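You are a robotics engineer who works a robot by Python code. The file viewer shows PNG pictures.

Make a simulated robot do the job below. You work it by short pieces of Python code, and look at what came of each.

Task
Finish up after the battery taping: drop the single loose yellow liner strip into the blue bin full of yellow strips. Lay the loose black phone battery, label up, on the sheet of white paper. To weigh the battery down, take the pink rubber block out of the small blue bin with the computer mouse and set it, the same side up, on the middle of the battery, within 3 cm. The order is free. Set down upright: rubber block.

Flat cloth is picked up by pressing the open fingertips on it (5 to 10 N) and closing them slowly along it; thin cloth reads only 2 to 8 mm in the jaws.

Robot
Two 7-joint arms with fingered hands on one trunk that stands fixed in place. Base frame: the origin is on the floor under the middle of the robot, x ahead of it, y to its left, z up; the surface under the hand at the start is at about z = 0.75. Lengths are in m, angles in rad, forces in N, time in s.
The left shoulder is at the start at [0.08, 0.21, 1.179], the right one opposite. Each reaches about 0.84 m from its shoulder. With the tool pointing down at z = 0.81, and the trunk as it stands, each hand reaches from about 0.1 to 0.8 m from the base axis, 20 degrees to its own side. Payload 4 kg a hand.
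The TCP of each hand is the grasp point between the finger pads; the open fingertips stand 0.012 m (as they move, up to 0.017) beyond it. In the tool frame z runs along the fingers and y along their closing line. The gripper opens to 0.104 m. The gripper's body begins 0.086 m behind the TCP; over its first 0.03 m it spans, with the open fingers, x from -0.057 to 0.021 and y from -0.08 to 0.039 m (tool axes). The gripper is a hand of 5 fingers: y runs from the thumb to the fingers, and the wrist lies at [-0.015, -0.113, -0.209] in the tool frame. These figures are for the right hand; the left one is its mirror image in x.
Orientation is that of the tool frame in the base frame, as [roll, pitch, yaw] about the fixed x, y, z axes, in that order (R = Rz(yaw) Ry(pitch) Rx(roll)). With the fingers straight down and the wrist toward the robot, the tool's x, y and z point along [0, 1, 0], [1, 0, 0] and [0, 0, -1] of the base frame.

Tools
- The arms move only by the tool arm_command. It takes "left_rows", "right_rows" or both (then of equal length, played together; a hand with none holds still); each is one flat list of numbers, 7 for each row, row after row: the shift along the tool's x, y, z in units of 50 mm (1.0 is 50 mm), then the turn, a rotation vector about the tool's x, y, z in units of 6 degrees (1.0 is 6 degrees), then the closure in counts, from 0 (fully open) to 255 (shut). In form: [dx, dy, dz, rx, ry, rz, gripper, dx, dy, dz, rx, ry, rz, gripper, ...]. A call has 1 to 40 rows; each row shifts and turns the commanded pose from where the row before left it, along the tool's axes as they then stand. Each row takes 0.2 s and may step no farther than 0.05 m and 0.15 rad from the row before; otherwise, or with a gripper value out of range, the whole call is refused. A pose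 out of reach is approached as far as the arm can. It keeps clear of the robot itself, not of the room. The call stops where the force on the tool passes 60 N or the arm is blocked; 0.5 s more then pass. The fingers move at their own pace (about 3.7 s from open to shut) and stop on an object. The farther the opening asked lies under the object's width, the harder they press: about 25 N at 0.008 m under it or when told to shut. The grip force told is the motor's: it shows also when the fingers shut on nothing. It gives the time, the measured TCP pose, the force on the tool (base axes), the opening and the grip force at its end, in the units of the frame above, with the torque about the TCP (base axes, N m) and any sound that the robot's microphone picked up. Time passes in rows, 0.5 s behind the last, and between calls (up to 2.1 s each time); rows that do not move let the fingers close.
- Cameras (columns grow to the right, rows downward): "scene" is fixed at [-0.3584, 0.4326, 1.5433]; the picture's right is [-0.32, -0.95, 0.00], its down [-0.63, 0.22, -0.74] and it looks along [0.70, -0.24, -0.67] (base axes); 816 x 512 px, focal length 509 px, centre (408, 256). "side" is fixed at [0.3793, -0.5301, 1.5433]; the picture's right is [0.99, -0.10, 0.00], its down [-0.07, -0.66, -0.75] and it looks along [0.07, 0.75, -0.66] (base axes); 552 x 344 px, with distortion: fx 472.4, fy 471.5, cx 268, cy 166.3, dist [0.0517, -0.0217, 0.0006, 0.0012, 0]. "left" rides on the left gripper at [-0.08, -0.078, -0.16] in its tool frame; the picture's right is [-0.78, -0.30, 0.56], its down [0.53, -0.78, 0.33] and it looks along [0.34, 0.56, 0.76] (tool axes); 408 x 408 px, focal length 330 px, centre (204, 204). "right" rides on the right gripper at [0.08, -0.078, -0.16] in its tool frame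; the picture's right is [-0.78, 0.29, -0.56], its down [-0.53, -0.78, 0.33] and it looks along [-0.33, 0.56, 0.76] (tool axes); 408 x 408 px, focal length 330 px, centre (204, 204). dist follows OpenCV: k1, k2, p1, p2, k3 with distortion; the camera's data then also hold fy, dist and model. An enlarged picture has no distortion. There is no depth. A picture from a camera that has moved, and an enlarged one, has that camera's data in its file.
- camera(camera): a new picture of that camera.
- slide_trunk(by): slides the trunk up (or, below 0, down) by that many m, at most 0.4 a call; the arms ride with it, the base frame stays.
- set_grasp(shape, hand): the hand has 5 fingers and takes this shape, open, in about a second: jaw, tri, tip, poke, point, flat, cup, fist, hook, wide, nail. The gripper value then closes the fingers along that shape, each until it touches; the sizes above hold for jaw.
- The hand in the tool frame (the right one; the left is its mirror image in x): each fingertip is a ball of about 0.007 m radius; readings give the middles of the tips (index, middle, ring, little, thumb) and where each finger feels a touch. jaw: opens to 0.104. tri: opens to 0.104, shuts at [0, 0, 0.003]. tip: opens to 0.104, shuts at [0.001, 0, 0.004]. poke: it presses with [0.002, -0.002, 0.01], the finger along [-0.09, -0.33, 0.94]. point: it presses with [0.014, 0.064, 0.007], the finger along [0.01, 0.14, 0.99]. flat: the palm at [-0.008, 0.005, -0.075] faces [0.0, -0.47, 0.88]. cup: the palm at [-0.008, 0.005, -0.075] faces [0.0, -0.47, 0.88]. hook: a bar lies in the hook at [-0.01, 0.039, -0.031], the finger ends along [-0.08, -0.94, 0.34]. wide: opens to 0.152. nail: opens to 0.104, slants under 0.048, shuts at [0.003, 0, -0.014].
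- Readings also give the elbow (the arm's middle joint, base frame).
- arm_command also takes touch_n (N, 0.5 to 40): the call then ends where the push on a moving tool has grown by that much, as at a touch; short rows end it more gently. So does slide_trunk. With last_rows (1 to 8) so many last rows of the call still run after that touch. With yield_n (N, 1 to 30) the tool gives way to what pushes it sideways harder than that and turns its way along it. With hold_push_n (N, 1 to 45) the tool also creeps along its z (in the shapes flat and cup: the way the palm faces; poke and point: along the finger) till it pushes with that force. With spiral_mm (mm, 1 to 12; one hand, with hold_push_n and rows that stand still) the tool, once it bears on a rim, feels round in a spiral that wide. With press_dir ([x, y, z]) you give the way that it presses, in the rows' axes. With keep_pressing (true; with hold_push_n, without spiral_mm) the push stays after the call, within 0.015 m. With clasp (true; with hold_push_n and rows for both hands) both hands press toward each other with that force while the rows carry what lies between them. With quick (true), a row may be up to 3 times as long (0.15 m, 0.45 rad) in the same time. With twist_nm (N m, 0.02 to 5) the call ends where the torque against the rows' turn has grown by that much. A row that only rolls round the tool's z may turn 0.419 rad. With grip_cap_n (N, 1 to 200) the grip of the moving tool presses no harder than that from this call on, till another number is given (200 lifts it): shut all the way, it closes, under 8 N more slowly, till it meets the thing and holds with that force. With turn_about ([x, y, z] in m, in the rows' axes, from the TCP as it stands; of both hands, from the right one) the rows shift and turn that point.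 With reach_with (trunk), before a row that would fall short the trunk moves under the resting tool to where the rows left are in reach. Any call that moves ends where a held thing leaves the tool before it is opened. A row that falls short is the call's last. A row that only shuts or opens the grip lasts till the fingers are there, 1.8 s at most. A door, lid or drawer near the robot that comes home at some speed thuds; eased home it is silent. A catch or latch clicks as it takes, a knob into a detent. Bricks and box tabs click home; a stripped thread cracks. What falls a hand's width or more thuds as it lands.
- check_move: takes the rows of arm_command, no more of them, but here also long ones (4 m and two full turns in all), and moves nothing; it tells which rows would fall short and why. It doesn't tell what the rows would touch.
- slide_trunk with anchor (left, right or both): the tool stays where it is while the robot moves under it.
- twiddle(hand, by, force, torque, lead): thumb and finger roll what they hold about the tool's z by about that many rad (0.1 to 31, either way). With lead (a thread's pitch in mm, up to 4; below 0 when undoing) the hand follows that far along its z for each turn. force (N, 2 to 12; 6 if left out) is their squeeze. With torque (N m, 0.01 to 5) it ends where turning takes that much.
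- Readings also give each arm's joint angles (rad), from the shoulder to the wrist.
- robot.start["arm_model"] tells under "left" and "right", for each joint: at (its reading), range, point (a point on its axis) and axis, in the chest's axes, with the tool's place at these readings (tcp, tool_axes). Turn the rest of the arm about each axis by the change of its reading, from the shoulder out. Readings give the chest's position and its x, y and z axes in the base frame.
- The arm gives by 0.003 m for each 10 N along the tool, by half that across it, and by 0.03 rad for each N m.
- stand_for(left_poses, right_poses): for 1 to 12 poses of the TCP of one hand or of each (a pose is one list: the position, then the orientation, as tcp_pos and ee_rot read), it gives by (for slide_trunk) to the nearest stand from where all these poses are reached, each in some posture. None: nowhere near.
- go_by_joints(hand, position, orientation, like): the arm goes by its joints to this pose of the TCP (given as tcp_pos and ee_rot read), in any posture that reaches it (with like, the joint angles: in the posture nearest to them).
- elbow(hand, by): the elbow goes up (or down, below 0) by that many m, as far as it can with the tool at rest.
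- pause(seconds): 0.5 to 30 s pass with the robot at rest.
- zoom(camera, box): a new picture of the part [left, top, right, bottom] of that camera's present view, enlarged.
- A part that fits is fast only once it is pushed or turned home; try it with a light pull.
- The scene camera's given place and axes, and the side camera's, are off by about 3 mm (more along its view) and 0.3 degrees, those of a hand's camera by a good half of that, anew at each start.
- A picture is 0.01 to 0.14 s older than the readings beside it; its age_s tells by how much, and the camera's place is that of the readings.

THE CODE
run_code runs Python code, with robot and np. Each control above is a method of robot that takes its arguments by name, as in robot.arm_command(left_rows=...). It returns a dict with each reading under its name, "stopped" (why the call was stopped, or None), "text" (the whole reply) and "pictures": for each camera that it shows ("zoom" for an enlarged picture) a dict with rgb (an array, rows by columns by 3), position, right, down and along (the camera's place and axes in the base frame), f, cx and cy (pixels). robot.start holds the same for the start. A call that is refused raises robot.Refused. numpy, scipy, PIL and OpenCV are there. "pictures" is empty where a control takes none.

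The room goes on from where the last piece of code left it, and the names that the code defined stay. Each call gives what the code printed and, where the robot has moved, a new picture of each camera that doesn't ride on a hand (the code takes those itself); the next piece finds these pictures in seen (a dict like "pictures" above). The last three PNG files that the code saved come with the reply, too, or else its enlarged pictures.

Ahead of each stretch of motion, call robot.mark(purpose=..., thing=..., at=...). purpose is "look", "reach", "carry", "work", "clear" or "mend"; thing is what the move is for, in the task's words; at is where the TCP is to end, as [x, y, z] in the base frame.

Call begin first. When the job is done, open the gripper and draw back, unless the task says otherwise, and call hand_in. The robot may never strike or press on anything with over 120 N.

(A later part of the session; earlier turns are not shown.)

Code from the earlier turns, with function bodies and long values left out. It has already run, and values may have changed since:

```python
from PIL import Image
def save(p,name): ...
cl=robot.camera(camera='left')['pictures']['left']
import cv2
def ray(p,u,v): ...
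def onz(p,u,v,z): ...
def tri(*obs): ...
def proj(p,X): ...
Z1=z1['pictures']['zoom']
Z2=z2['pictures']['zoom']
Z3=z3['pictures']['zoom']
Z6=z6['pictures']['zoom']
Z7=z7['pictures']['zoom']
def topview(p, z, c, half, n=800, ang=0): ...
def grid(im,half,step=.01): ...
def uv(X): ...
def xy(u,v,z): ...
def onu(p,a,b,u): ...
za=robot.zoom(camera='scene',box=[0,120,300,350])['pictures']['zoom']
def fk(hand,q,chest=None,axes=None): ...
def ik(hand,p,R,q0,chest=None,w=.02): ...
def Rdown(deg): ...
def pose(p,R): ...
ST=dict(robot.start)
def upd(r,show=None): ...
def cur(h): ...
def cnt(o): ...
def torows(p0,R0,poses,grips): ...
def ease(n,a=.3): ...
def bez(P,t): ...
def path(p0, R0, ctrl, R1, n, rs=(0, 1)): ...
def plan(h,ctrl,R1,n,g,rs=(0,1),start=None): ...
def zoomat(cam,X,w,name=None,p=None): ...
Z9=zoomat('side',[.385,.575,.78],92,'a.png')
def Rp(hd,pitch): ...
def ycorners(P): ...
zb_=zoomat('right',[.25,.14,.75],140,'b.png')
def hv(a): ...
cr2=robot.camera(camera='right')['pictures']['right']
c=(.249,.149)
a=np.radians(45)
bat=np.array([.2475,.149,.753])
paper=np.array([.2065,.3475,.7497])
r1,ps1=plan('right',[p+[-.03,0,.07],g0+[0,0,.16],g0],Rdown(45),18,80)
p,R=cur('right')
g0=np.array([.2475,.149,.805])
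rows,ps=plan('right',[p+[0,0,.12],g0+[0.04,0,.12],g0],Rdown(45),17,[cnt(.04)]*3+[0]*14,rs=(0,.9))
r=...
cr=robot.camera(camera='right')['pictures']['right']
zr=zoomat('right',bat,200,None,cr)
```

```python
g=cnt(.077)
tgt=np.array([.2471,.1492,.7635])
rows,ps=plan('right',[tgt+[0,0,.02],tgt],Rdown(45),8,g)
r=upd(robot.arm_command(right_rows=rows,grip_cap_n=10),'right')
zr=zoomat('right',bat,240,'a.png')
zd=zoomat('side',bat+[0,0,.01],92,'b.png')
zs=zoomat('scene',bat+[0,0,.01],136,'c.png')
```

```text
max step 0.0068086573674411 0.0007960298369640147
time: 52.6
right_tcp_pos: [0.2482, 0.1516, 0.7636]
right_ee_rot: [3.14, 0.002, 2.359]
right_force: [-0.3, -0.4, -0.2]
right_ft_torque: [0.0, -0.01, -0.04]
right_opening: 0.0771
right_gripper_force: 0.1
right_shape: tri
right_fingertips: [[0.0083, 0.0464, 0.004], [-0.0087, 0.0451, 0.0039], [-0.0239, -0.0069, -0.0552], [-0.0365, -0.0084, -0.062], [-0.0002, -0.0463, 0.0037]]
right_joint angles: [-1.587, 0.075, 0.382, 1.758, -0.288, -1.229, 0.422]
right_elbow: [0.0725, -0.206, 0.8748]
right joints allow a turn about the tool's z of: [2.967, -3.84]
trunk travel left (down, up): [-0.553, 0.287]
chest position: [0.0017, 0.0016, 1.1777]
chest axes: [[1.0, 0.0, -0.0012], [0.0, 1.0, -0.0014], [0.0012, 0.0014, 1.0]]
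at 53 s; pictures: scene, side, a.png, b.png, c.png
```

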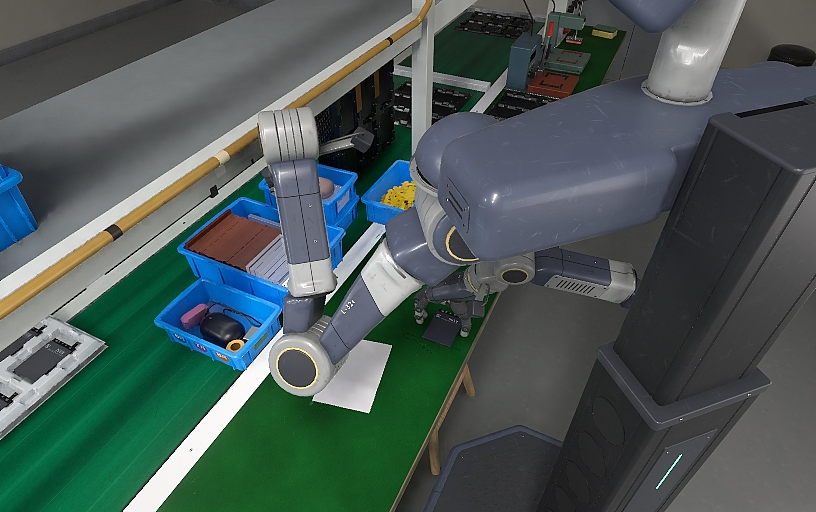

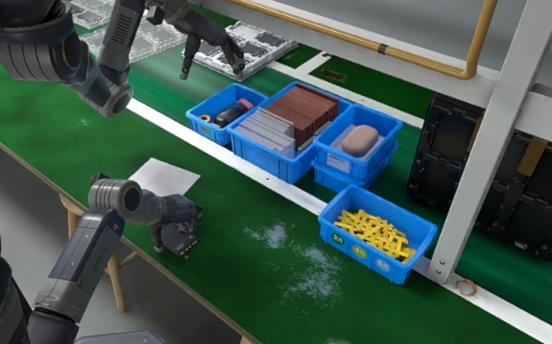

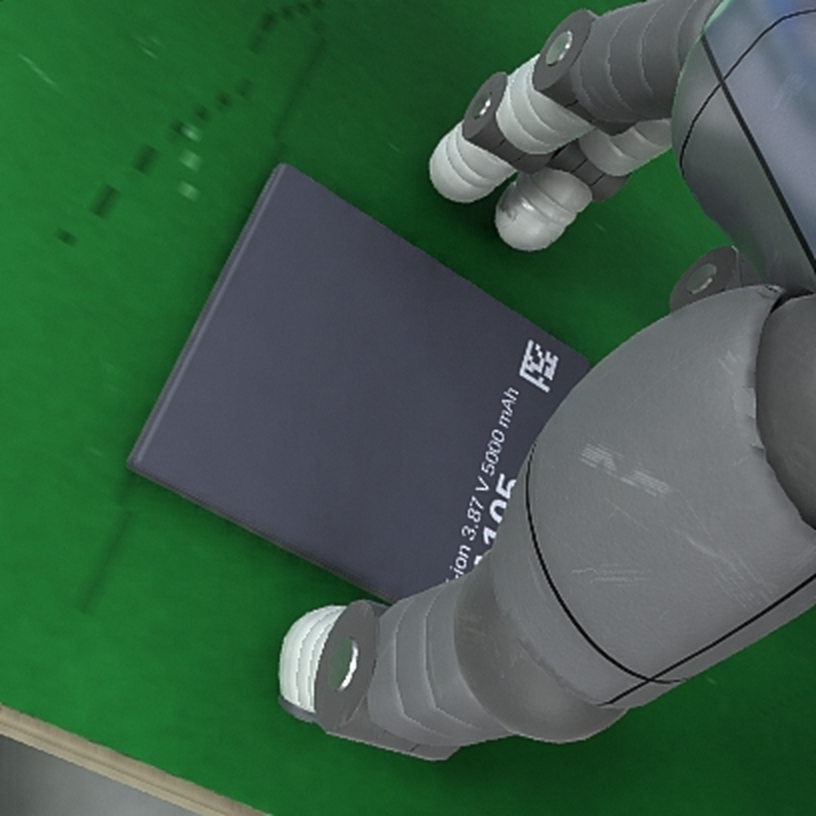

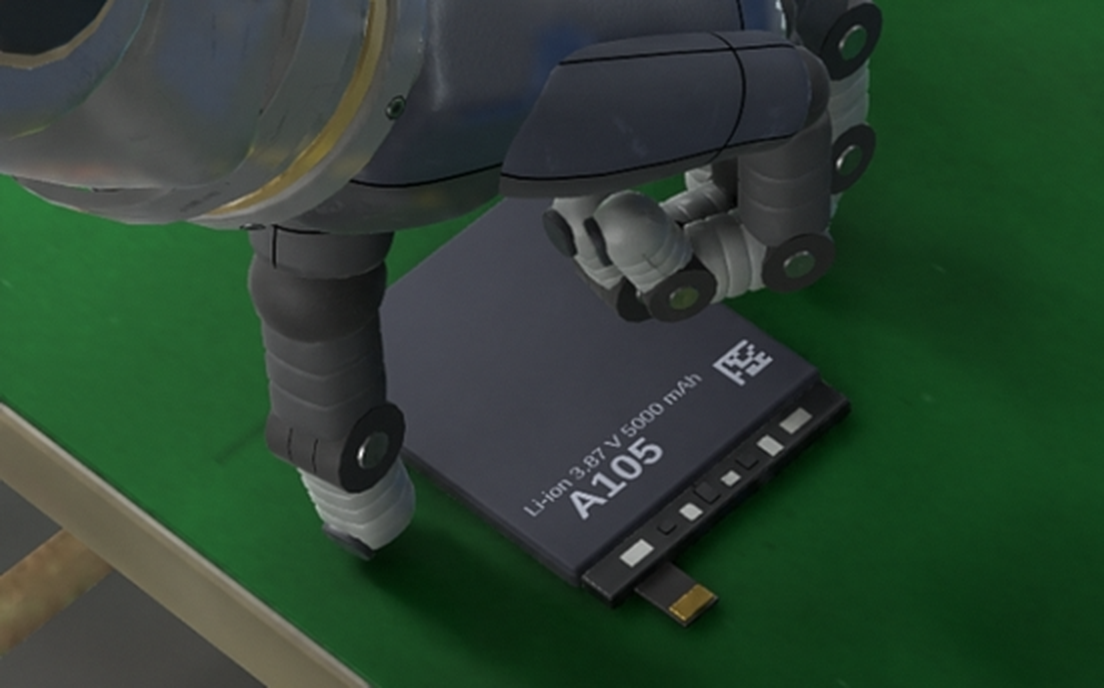

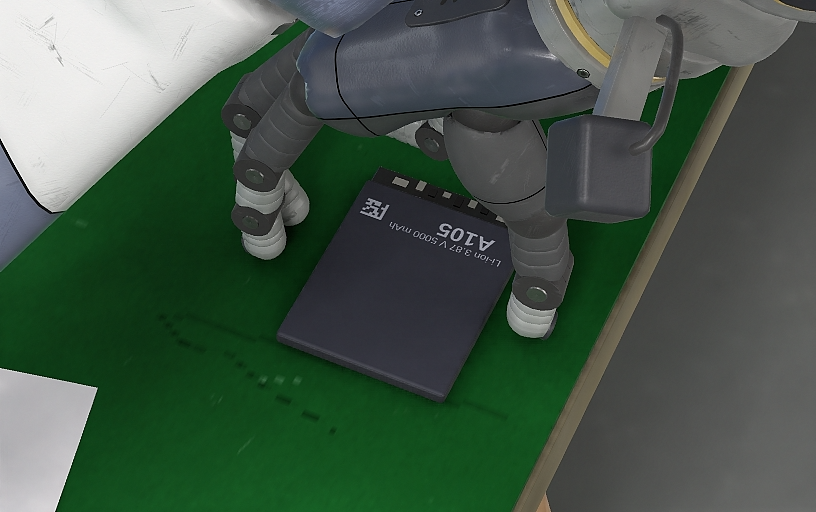

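```python
rows=[0,-.02,.03,0,0,0,g, 0,-.02,.02,0,0,0,g]+[0,0,0,0,0,0,g]*3
r=upd(robot.arm_command(right_rows=rows,hold_push_n=3),'right')
if ST['right_mean force'][2]>1.2 or ST['right_force'][2]>2.2:
    r=upd(robot.arm_command(right_rows=[0,0,0,0,0,0,255]*2,hold_push_n=3,grip_cap_n=10),'right')
zr=zoomat('right',bat,240,'a.png')
zd=zoomat('side',bat+[0,0,.01],92,'b.png')
zs=zoomat('scene',bat+[0,0,.01],136,'c.png')
```

```text
time: 53.8
right_tcp_pos: [0.2473, 0.1506, 0.7619]
right_ee_rot: [3.137, -0.003, 2.353]
right_force: [0.8, -1.3, 2.8]
right_mean force: [0.76, -0.44, 3.87]
right_ft_torque: [0.06, -0.15, -0.03]
right_opening: 0.0771
right_gripper_force: 0.0
right_shape: tri
right_fingertips: [[0.0083, 0.0464, 0.004], [-0.0096, 0.0463, 0.0041], [-0.0239, -0.0069, -0.0552], [-0.0365, -0.0084, -0.062], [-0.0002, -0.0463, 0.0037]]
right_touch: [-, [-0.0121, 0.0474, 0.0118], -, -, -]
right_joint angles: [-1.587, 0.065, 0.38, 1.758, -0.286, -1.218, 0.431]
right_elbow: [0.074, -0.2063, 0.8753]
right joints allow a turn about the tool's z of: [2.967, -3.84]
trunk travel left (down, up): [-0.553, 0.287]
chest position: [0.0017, 0.0014, 1.1777]
chest axes: [[1.0, 0.0, -0.0012], [0.0, 1.0, -0.0012], [0.0012, 0.0012, 1.0]]
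time: 56.5
right_tcp_pos: [0.2475, 0.1498, 0.7619]
right_ee_rot: [3.14, -0.005, 2.356]
right_force: [1.0, 0.1, 3.0]
right_mean force: [0.61, 0.3, 3.25]
right_ft_torque: [0.02, -0.03, 0.0]
right_opening: 0.0531
right_gripper_force: 5.0
right_shape: tri
right_fingertips: [[0.0084, 0.0341, 0.0042], [-0.0099, 0.0333, 0.0038], [-0.0245, -0.0055, -0.0598], [-0.0349, -0.0062, -0.0655], [0.0007, -0.035, 0.0029]]
right_touch: [[0.0079, 0.0291, 0.0069], [-0.0087, 0.0297, 0.0073], -, -, [0.0006, -0.0308, 0.0065]]
right_joint angles: [-1.585, 0.066, 0.38, 1.759, -0.283, -1.223, 0.429]
right_elbow: [0.074, -0.2063, 0.8753]
right joints allow a turn about the tool's z of: [2.967, -3.84]
trunk travel left (down, up): [-0.553, 0.287]
chest position: [0.0017, 0.0017, 1.1777]
chest axes: [[1.0, 0.0, -0.0012], [0.0, 1.0, -0.0014], [0.0012, 0.0014, 1.0]]
at 57 s; pictures: scene, side, a.png, b.png, c.png
```

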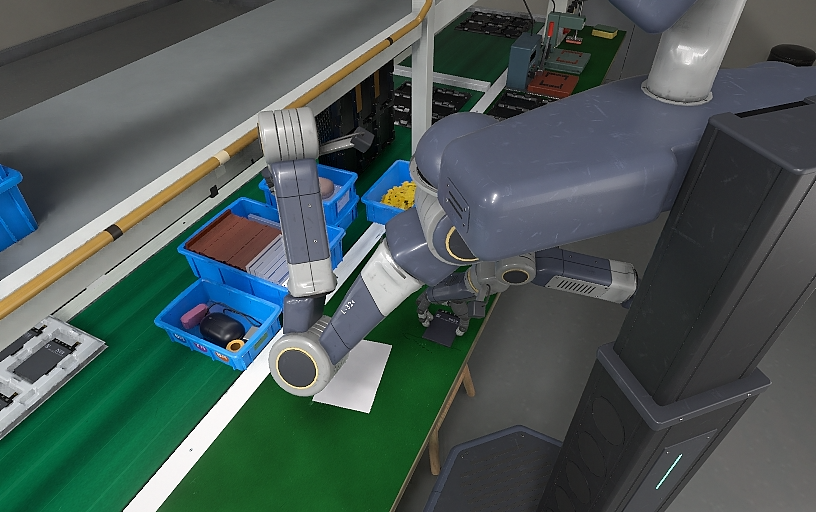

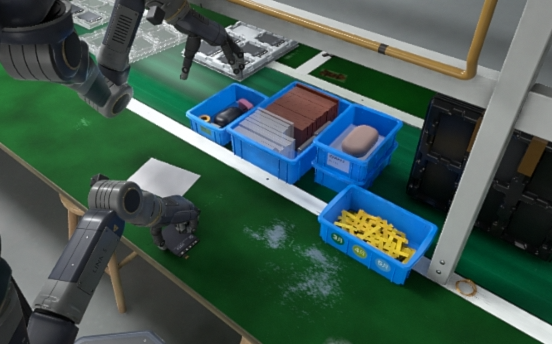

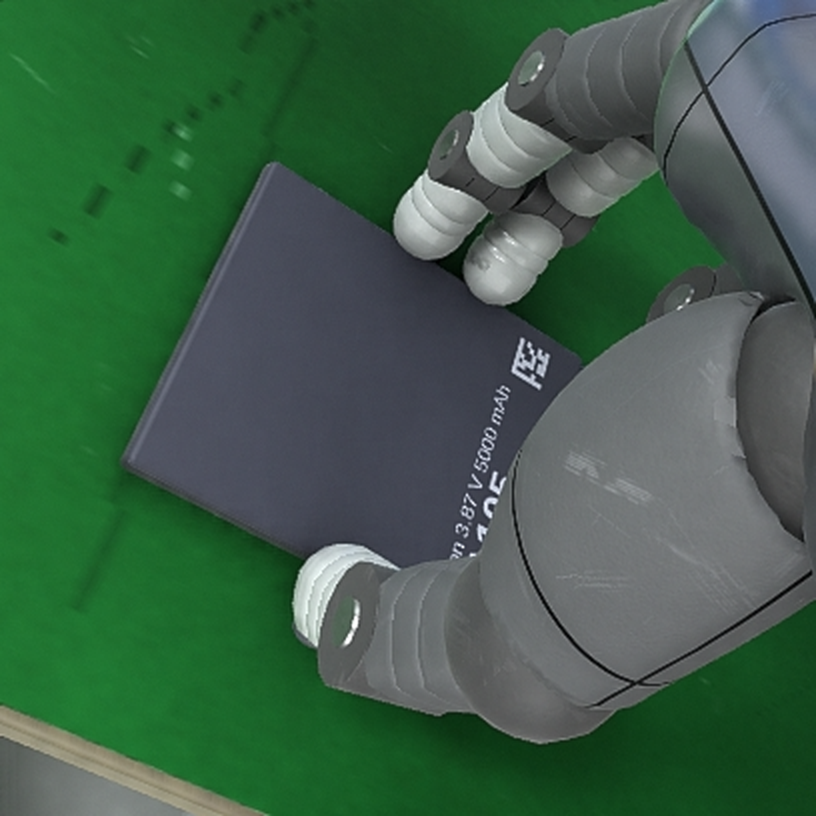

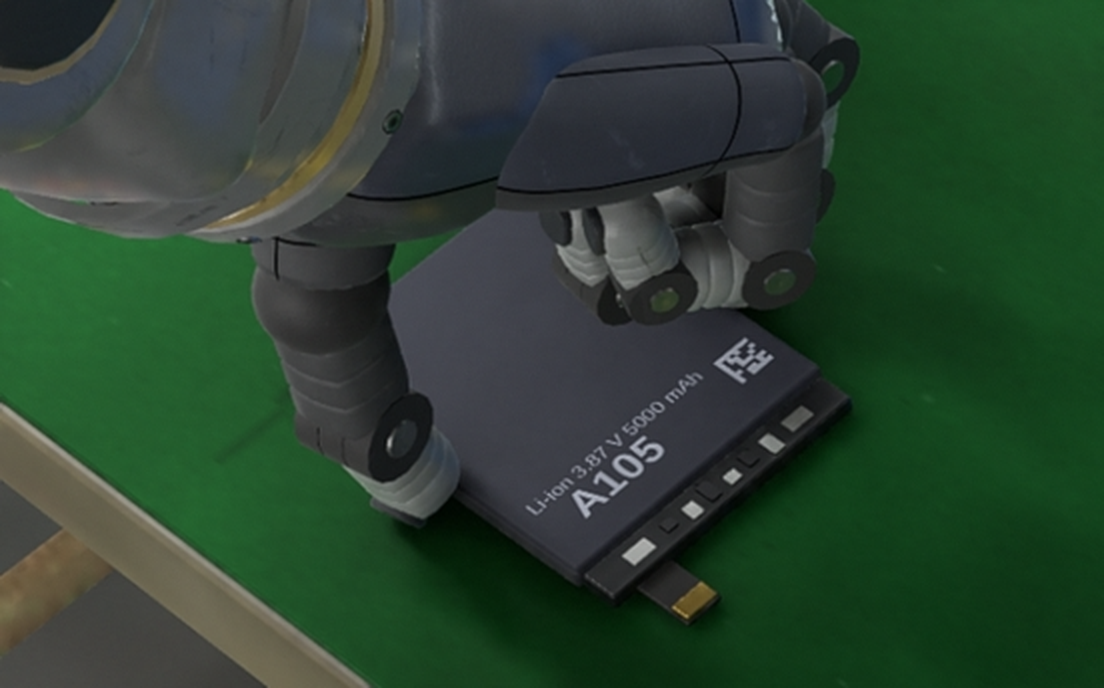

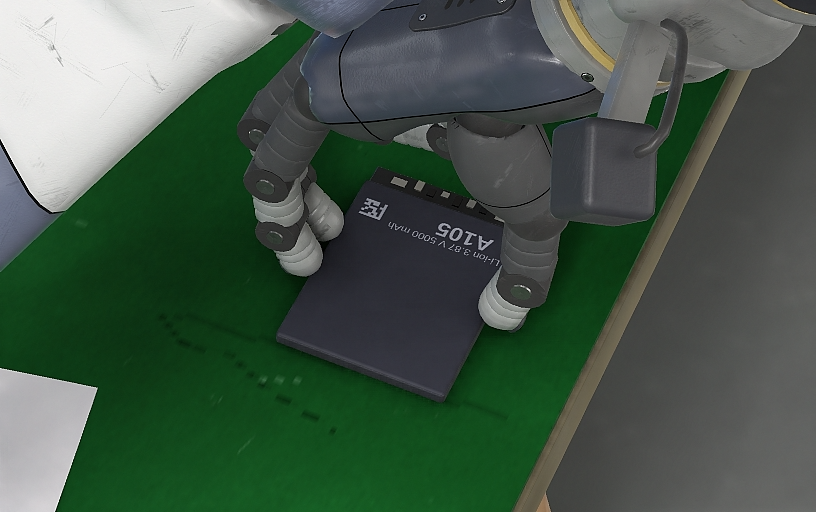

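```python
robot.mark(purpose='carry',thing='loose black phone battery',at=[.2065,.3475,.762])
p,R=cur('right');pg=p.copy()
rows=torows(p,R,[(p+[0,0,z],R) for z in (.002,.005,.009,.013)],[255]*4)
r=upd(robot.arm_command(right_rows=rows),'right')
zr=zoomat('right',bat+[0,0,.012],240,'a.png')
zd=zoomat('side',bat+[0,0,.01],92,'b.png')
zs=zoomat('scene',bat+[0,0,.01],136,'c.png')
```

```text
time: 57.8
right_tcp_pos: [0.2472, 0.1512, 0.7743]
right_ee_rot: [-3.139, -0.005, 2.356]
right_force: [-0.2, -0.3, -0.8]
right_ft_torque: [-0.04, -0.01, 0.0]
right_opening: 0.0428
right_gripper_force: 10.1
right_shape: tri
right_fingertips: [[0.0095, 0.0278, 0.0039], [-0.0087, 0.0301, 0.0037], [-0.0249, -0.0049, -0.0643], [-0.0376, -0.0063, -0.0695], [0.0002, -0.0295, 0.0043]]
right_touch: [[0.013, 0.0287, 0.012], [-0.0072, 0.0284, 0.0119], -, -, [-0.0062, -0.0301, 0.0115]]
right_joint angles: [-1.58, 0.084, 0.377, 1.787, -0.281, -1.269, 0.412]
right_elbow: [0.0743, -0.2028, 0.879]
right joints allow a turn about the tool's z of: [2.967, -3.84]
trunk travel left (down, up): [-0.553, 0.287]
chest position: [0.0018, 0.0017, 1.1777]
chest axes: [[1.0, 0.0, -0.0012], [0.0, 1.0, -0.0014], [0.0012, 0.0014, 1.0]]
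at 58 s; pictures: scene, side, a.png, b.png, c.png
```

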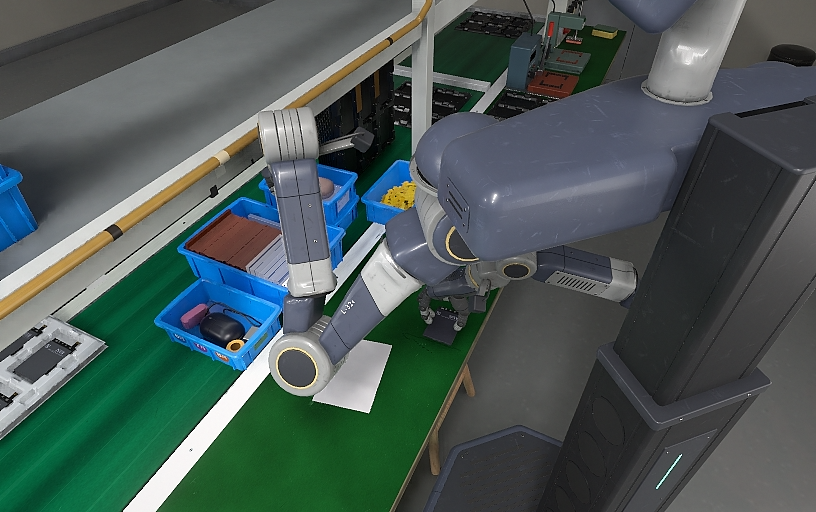

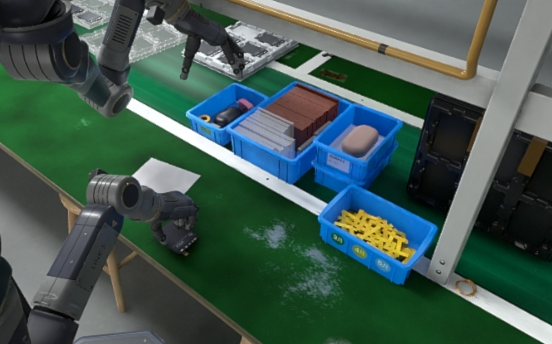

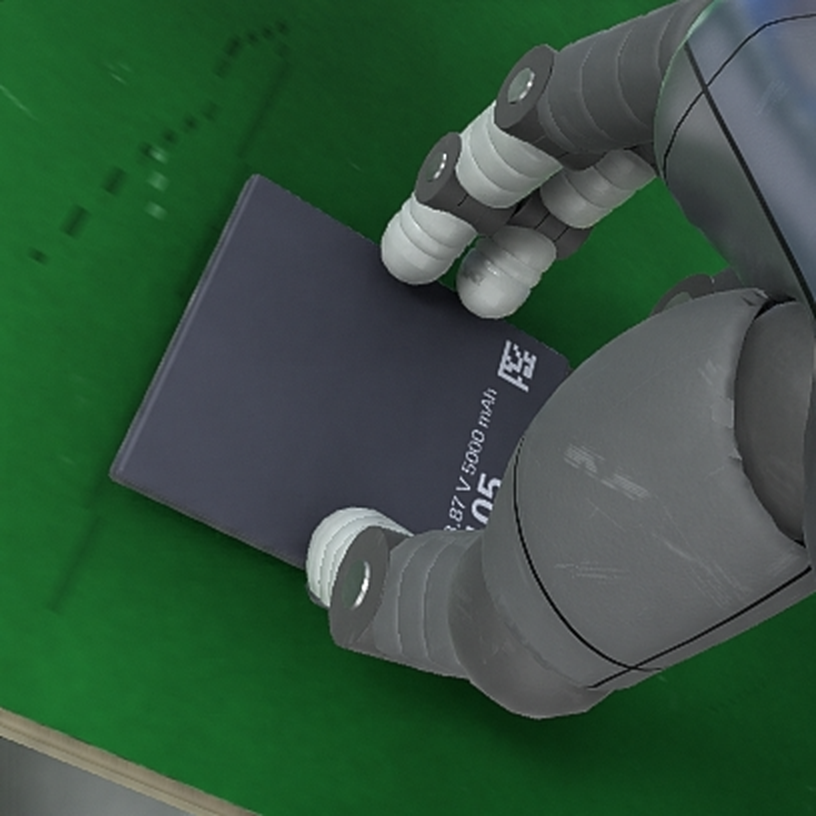

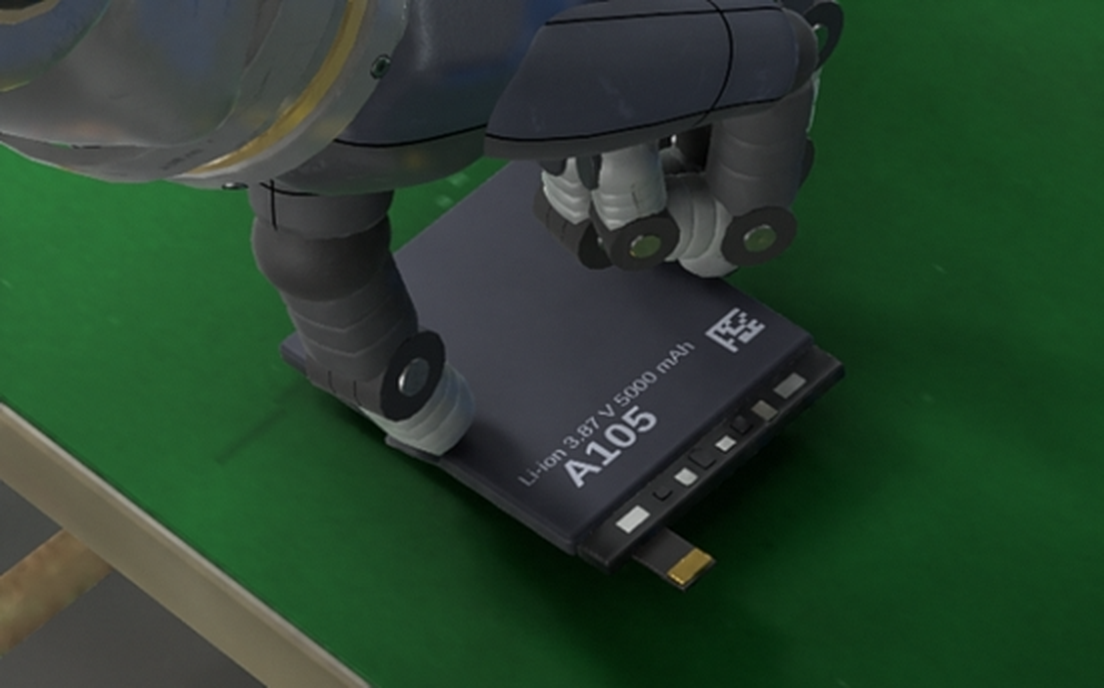

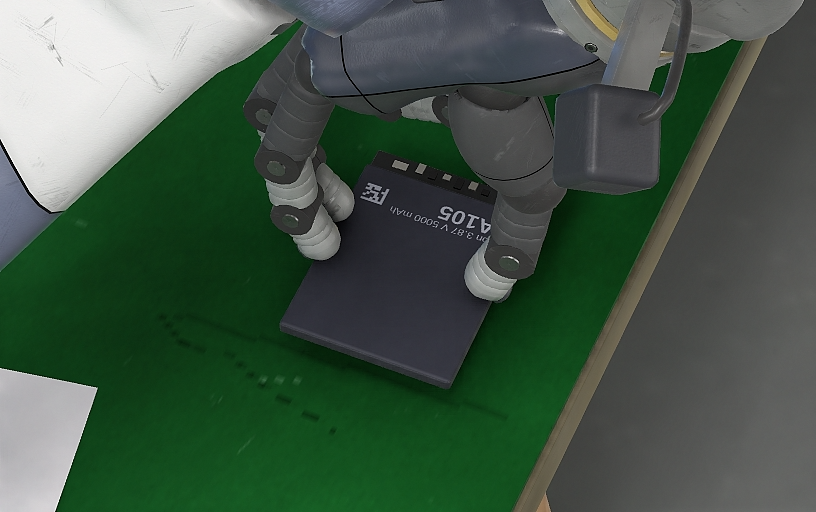

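```python
print(onz(cr,198/2,277/2,.75),onz(cr,262/2,98/2,.75))
zr2=zoomat('right',bat+[0,0,.012],240)
print('change',np.abs(cv2.blur(zr2['rgb'],(5,5)).astype(int)-cv2.blur(zr['rgb'],(5,5))).max())
print(tri((zr,256/2,173/2),(zs,281,322)),tri((zr,110/2,474/2),(zs,449,383)))
p,R=cur('right')
tgt=np.array([.2068,.348,.771])
rows,ps=plan('right',[p+[0,0.01,.008],tgt+[0,-.01,.012],tgt],Rdown(57.5),14,255)
print(robot.check_move(right_rows=rows)['text'])
r=upd(robot.arm_command(right_rows=rows),'right')
cr=robot.camera(camera='right')['pictures']['right']
Image.fromarray(cr['rgb']).resize((816,816),Image.LANCZOS).save('a.png')
zd=zoomat('side',paper+[0,0,.01],110,'b.png')
zs=zoomat('scene',paper+[0,0,.01],160,'c.png')
```

```text
[0.24   0.2611 0.75  ] [0.2968 0.3488 0.75  ]
change 2
(array([0.2364, 0.1982, 0.7612]), [0.0005, 0.0005]) (array([0.1949, 0.1562, 0.7625]), [0.0004, 0.0004])
max step 0.018496472425288357 0.019952010022313567
every row is in reach
right fingertips at the last pose, as now bent (base frame): [[0.214, 0.375, 0.766], [0.231, 0.367, 0.766], [0.225, 0.329, 0.834], [0.235, 0.322, 0.839], [0.191, 0.323, 0.767]]
time: 60.9
right_tcp_pos: [0.2085, 0.3485, 0.7705]
right_ee_rot: [-3.141, -0.001, 2.571]
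right_force: [0.1, -0.6, -0.6]
right_ft_torque: [0.04, -0.01, -0.01]
right_opening: 0.0421
right_gripper_force: 10.5
right_shape: tri
right_fingertips: [[0.0077, 0.024, 0.0028], [-0.0086, 0.0317, 0.0041], [-0.0255, -0.004, -0.0643], [-0.0369, -0.0065, -0.0704], [0.0, -0.0287, 0.0032]]
right_touch: [-, [-0.0056, 0.03, 0.0112], -, -, [-0.0058, -0.03, 0.0112]]
right_joint angles: [-1.531, 0.651, 0.243, 1.049, -0.363, -1.07, 0.363]
right_elbow: [0.0814, -0.0451, 0.9257]
right joints allow a turn about the tool's z of: [0.524, -1.571]
trunk travel left (down, up): [-0.553, 0.287]
chest position: [0.002, 0.0013, 1.1777]
chest axes: [[1.0, 0.0, -0.0012], [0.0, 1.0, -0.0021], [0.0012, 0.0021, 1.0]]
at 61 s; pictures: scene, side, a.png, b.png, c.png
```

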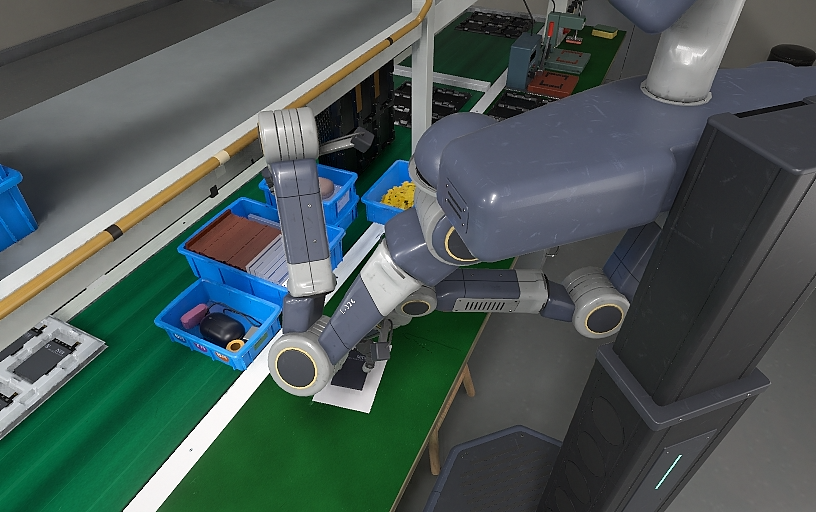

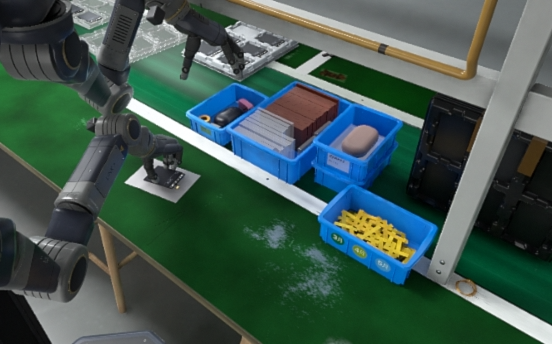

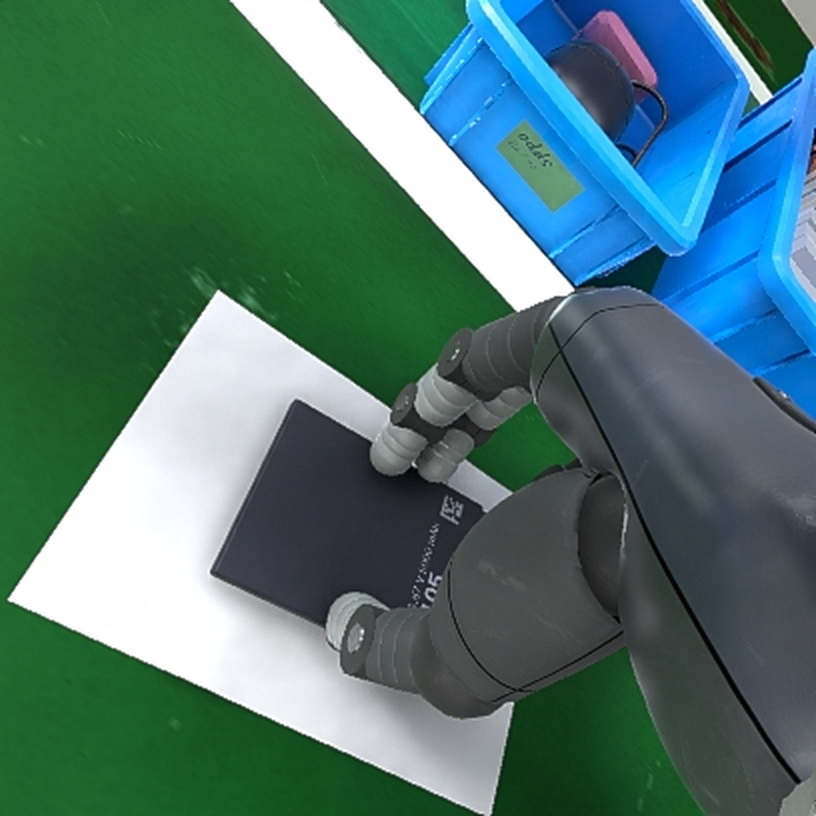

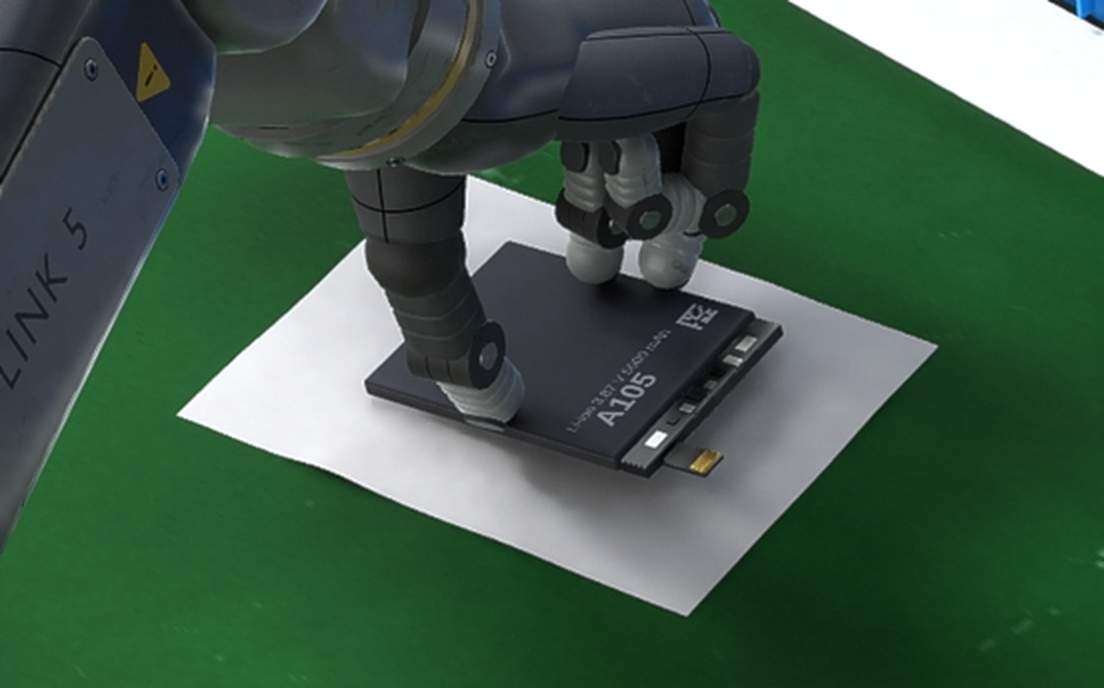

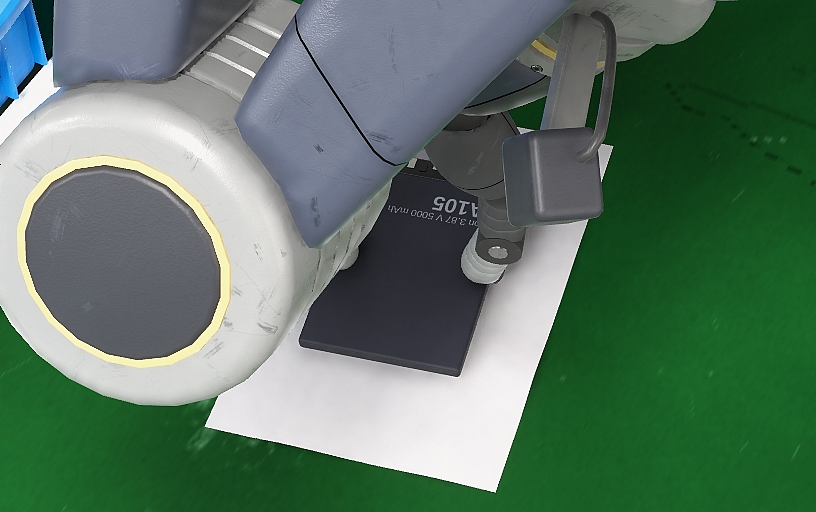

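```python
ZB=zoomat('right',[.428,.619,.777],90,'c.png')
p,R=cur('right')
rows=torows(p,R,[(p-[0,0,z],R) for z in (.0015,.003,.004,.0045)],[255]*4)
r=upd(robot.arm_command(right_rows=rows,touch_n=2.5),'right')
robot.mark(purpose='clear',thing='loose black phone battery',at=list(map(float,cur('right')[0])))
r=upd(robot.arm_command(right_rows=[0,0,0,0,0,0,cnt(.068)]),'right')
zr=zoomat('right',paper,280,'a.png')
zd=zoomat('side',paper+[0,0,.01],110,'b.png')
```

```text
time: 61.9
right_tcp_pos: [0.2075, 0.347, 0.7665]
right_ee_rot: [3.138, -0.001, 2.571]
right_force: [-0.2, -0.5, 0.9]
right_ft_torque: [0.01, 0.04, 0.02]
right_opening: 0.0421
right_gripper_force: 10.4
right_shape: tri
right_fingertips: [[0.0077, 0.024, 0.0028], [-0.0095, 0.0318, 0.0037], [-0.0255, -0.004, -0.0643], [-0.0369, -0.0065, -0.0704], [0.0, -0.0287, 0.0032]]
right_touch: [[0.0119, 0.0232, 0.0108], [-0.0074, 0.0299, 0.0118], -, -, [-0.0056, -0.0305, 0.0107]]
right_joint angles: [-1.531, 0.644, 0.243, 1.04, -0.365, -1.054, 0.368]
right_elbow: [0.0828, -0.0451, 0.9247]
right joints allow a turn about the tool's z of: [0.524, -1.571]
trunk travel left (down, up): [-0.553, 0.287]
chest position: [0.0018, 0.0011, 1.1778]
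chest axes: [[1.0, 0.0, -0.0011], [0.0, 1.0, -0.0019], [0.0011, 0.0019, 1.0]]
time: 63.3
right_tcp_pos: [0.2073, 0.3467, 0.7647]
right_ee_rot: [3.14, -0.001, 2.571]
right_force: [-0.3, 0.5, -1.0]
right_mean force: [-0.07, -0.12, 1.01]
right_ft_torque: [-0.01, 0.0, -0.03]
right_opening: 0.0681
right_gripper_force: 0.0
right_shape: tri
right_fingertips: [[0.0087, 0.0412, 0.004], [-0.0081, 0.041, 0.0038], [-0.0253, -0.0068, -0.0559], [-0.0374, -0.0081, -0.0617], [0.0003, -0.0423, 0.0032]]
right_joint angles: [-1.531, 0.644, 0.243, 1.038, -0.365, -1.054, 0.37]
right_elbow: [0.0839, -0.0485, 0.9264]
right joints allow a turn about the tool's z of: [0.524, -1.571]
trunk travel left (down, up): [-0.553, 0.287]
chest position: [0.0019, 0.0012, 1.1777]
chest axes: [[1.0, 0.0, -0.0012], [0.0, 1.0, -0.0021], [0.0012, 0.0021, 1.0]]
at 63 s; pictures: scene, side, c.png, a.png, b.png
```

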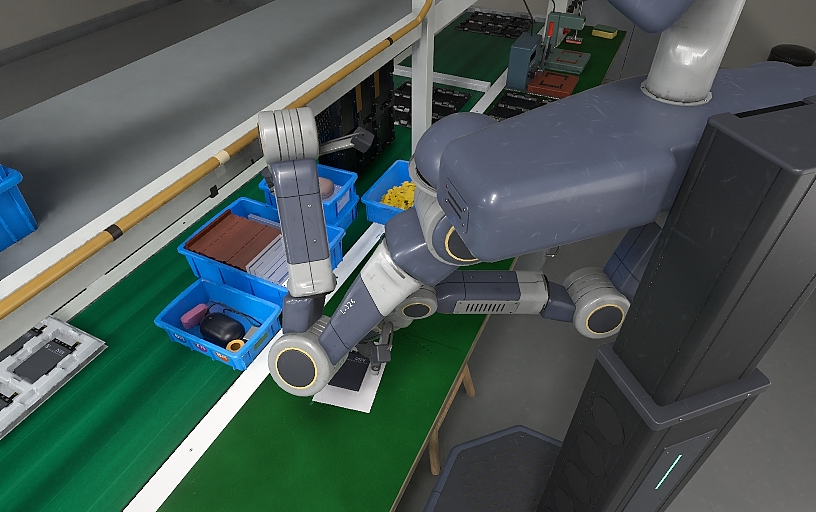

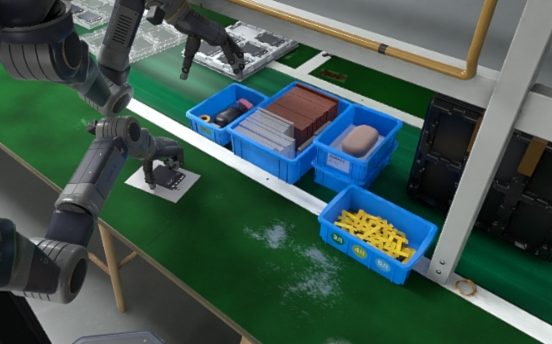

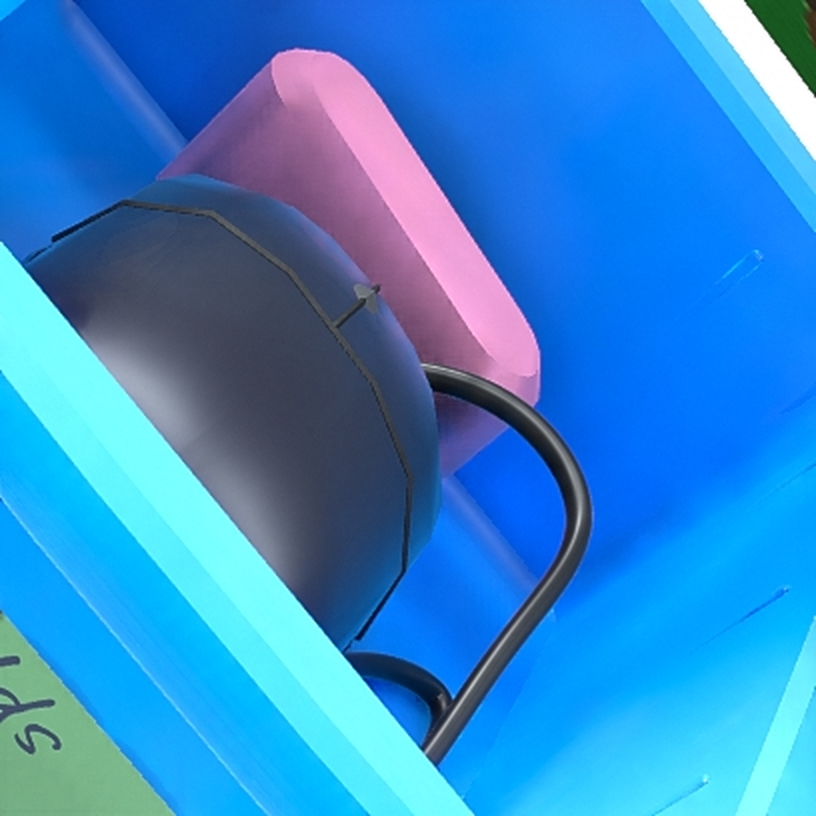

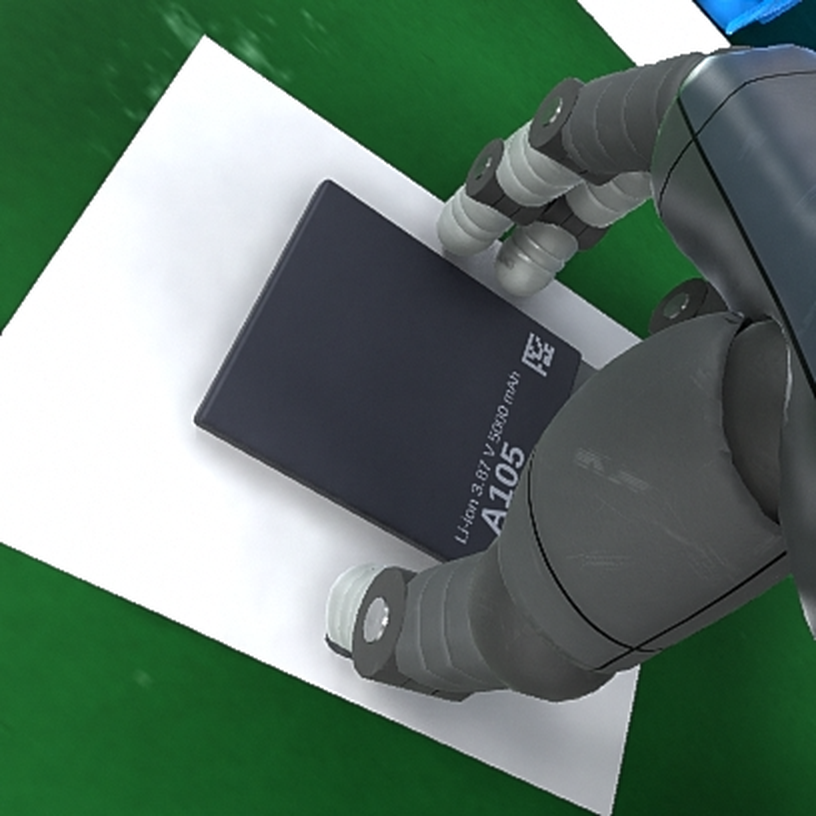

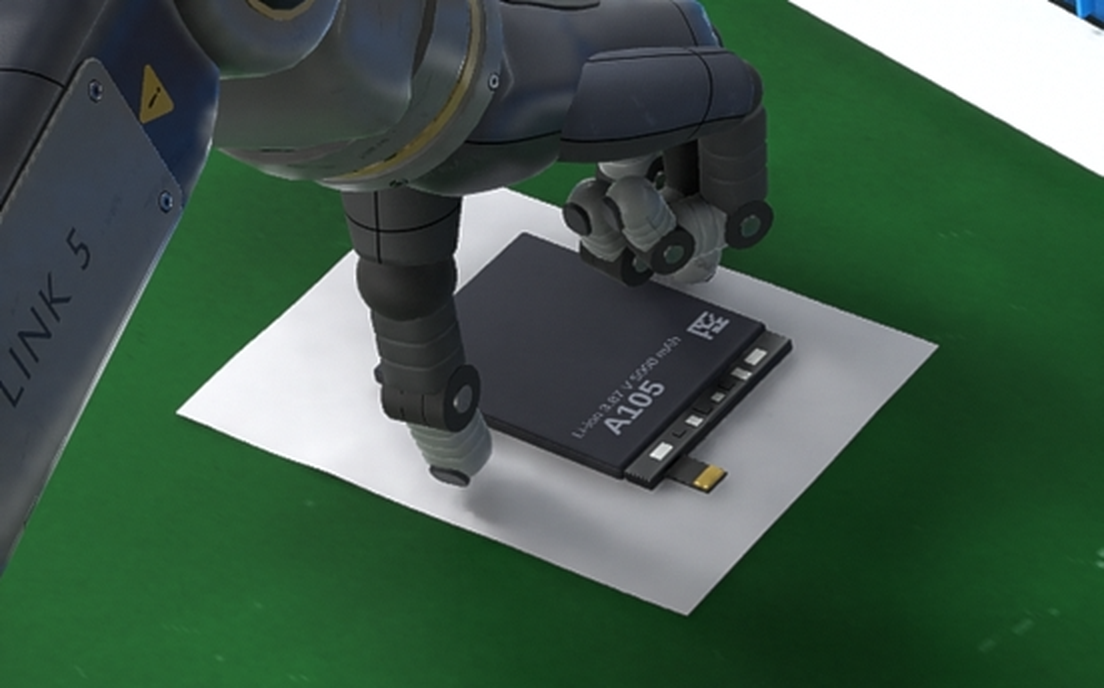

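```python
def T3(*o):
    X,e=tri(*o);return uv(X),e
print('wheel',T3((Z9,613/2,302/2),(Z6,515,286),(ZB,367/2,297/2)))
print('mark',T3((Z9,904/2,177/2),(Z6,364,2),(ZB,758/2,255/2)))
for z in (.775,.78,.785,.79):
    print(z,'cable',[uv(onz(Z6,*a,z))[:2] for a in [(458,272),(490,205),(540,155),(600,132),(660,152)]],'|',[uv(onz(ZB,a/2,b/2,z))[:2] for a,b in [(425,375),(500,402),(560,460),(578,520)]])
c=(.42,.61);a=np.radians(45)
Image.fromarray(np.concatenate([grid(topview(P,.777,c,.06,n=600,ang=a),.06) for P in (Z2,Z9,ZB)],1)).save('a.png')
Image.fromarray(np.concatenate([grid(topview(P,.77,c,.06,n=600,ang=a),.06) for P in (Z2,Z9,ZB)],1)).save('b.png')
```

```text
wheel (array([0.6955, 0.1345, 0.7833]), [0.0022, 0.0019, 0.0003])
mark (array([0.7609, 0.0996, 0.7995]), [0.0022, 0.002, 0.0004])
0.775 cable [array([0.7124, 0.1328]), array([0.7191, 0.1167]), array([0.7195, 0.102 ]), array([0.7131, 0.092 ]), array([0.6986, 0.0909])] | [array([0.7157, 0.121 ]), array([0.7292, 0.1106]), array([0.733 , 0.0992]), array([0.7253, 0.0926])]
0.78 cable [array([0.7081, 0.1356]), array([0.7147, 0.1195]), array([0.7152, 0.105 ]), array([0.7088, 0.095 ]), array([0.6944, 0.0939])] | [array([0.7024, 0.1222]), array([0.7155, 0.1122]), array([0.7192, 0.1011]), array([0.7117, 0.0948])]
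0.785 cable [array([0.7038, 0.1384]), array([0.7104, 0.1224]), array([0.7108, 0.108 ]), array([0.7045, 0.098 ]), array([0.6902, 0.097 ])] | [array([0.6891, 0.1235]), array([0.7018, 0.1138]), array([0.7053, 0.1031]), array([0.6981, 0.097 ])]
0.79 cable [array([0.6995, 0.1411]), array([0.7061, 0.1253]), array([0.7065, 0.111 ]), array([0.7002, 0.1011]), array([0.686, 0.1  ])] | [array([0.6758, 0.1248]), array([0.6881, 0.1154]), array([0.6915, 0.1051]), array([0.6846, 0.0991])]
at 63 s; pictures: a.png, b.png
```

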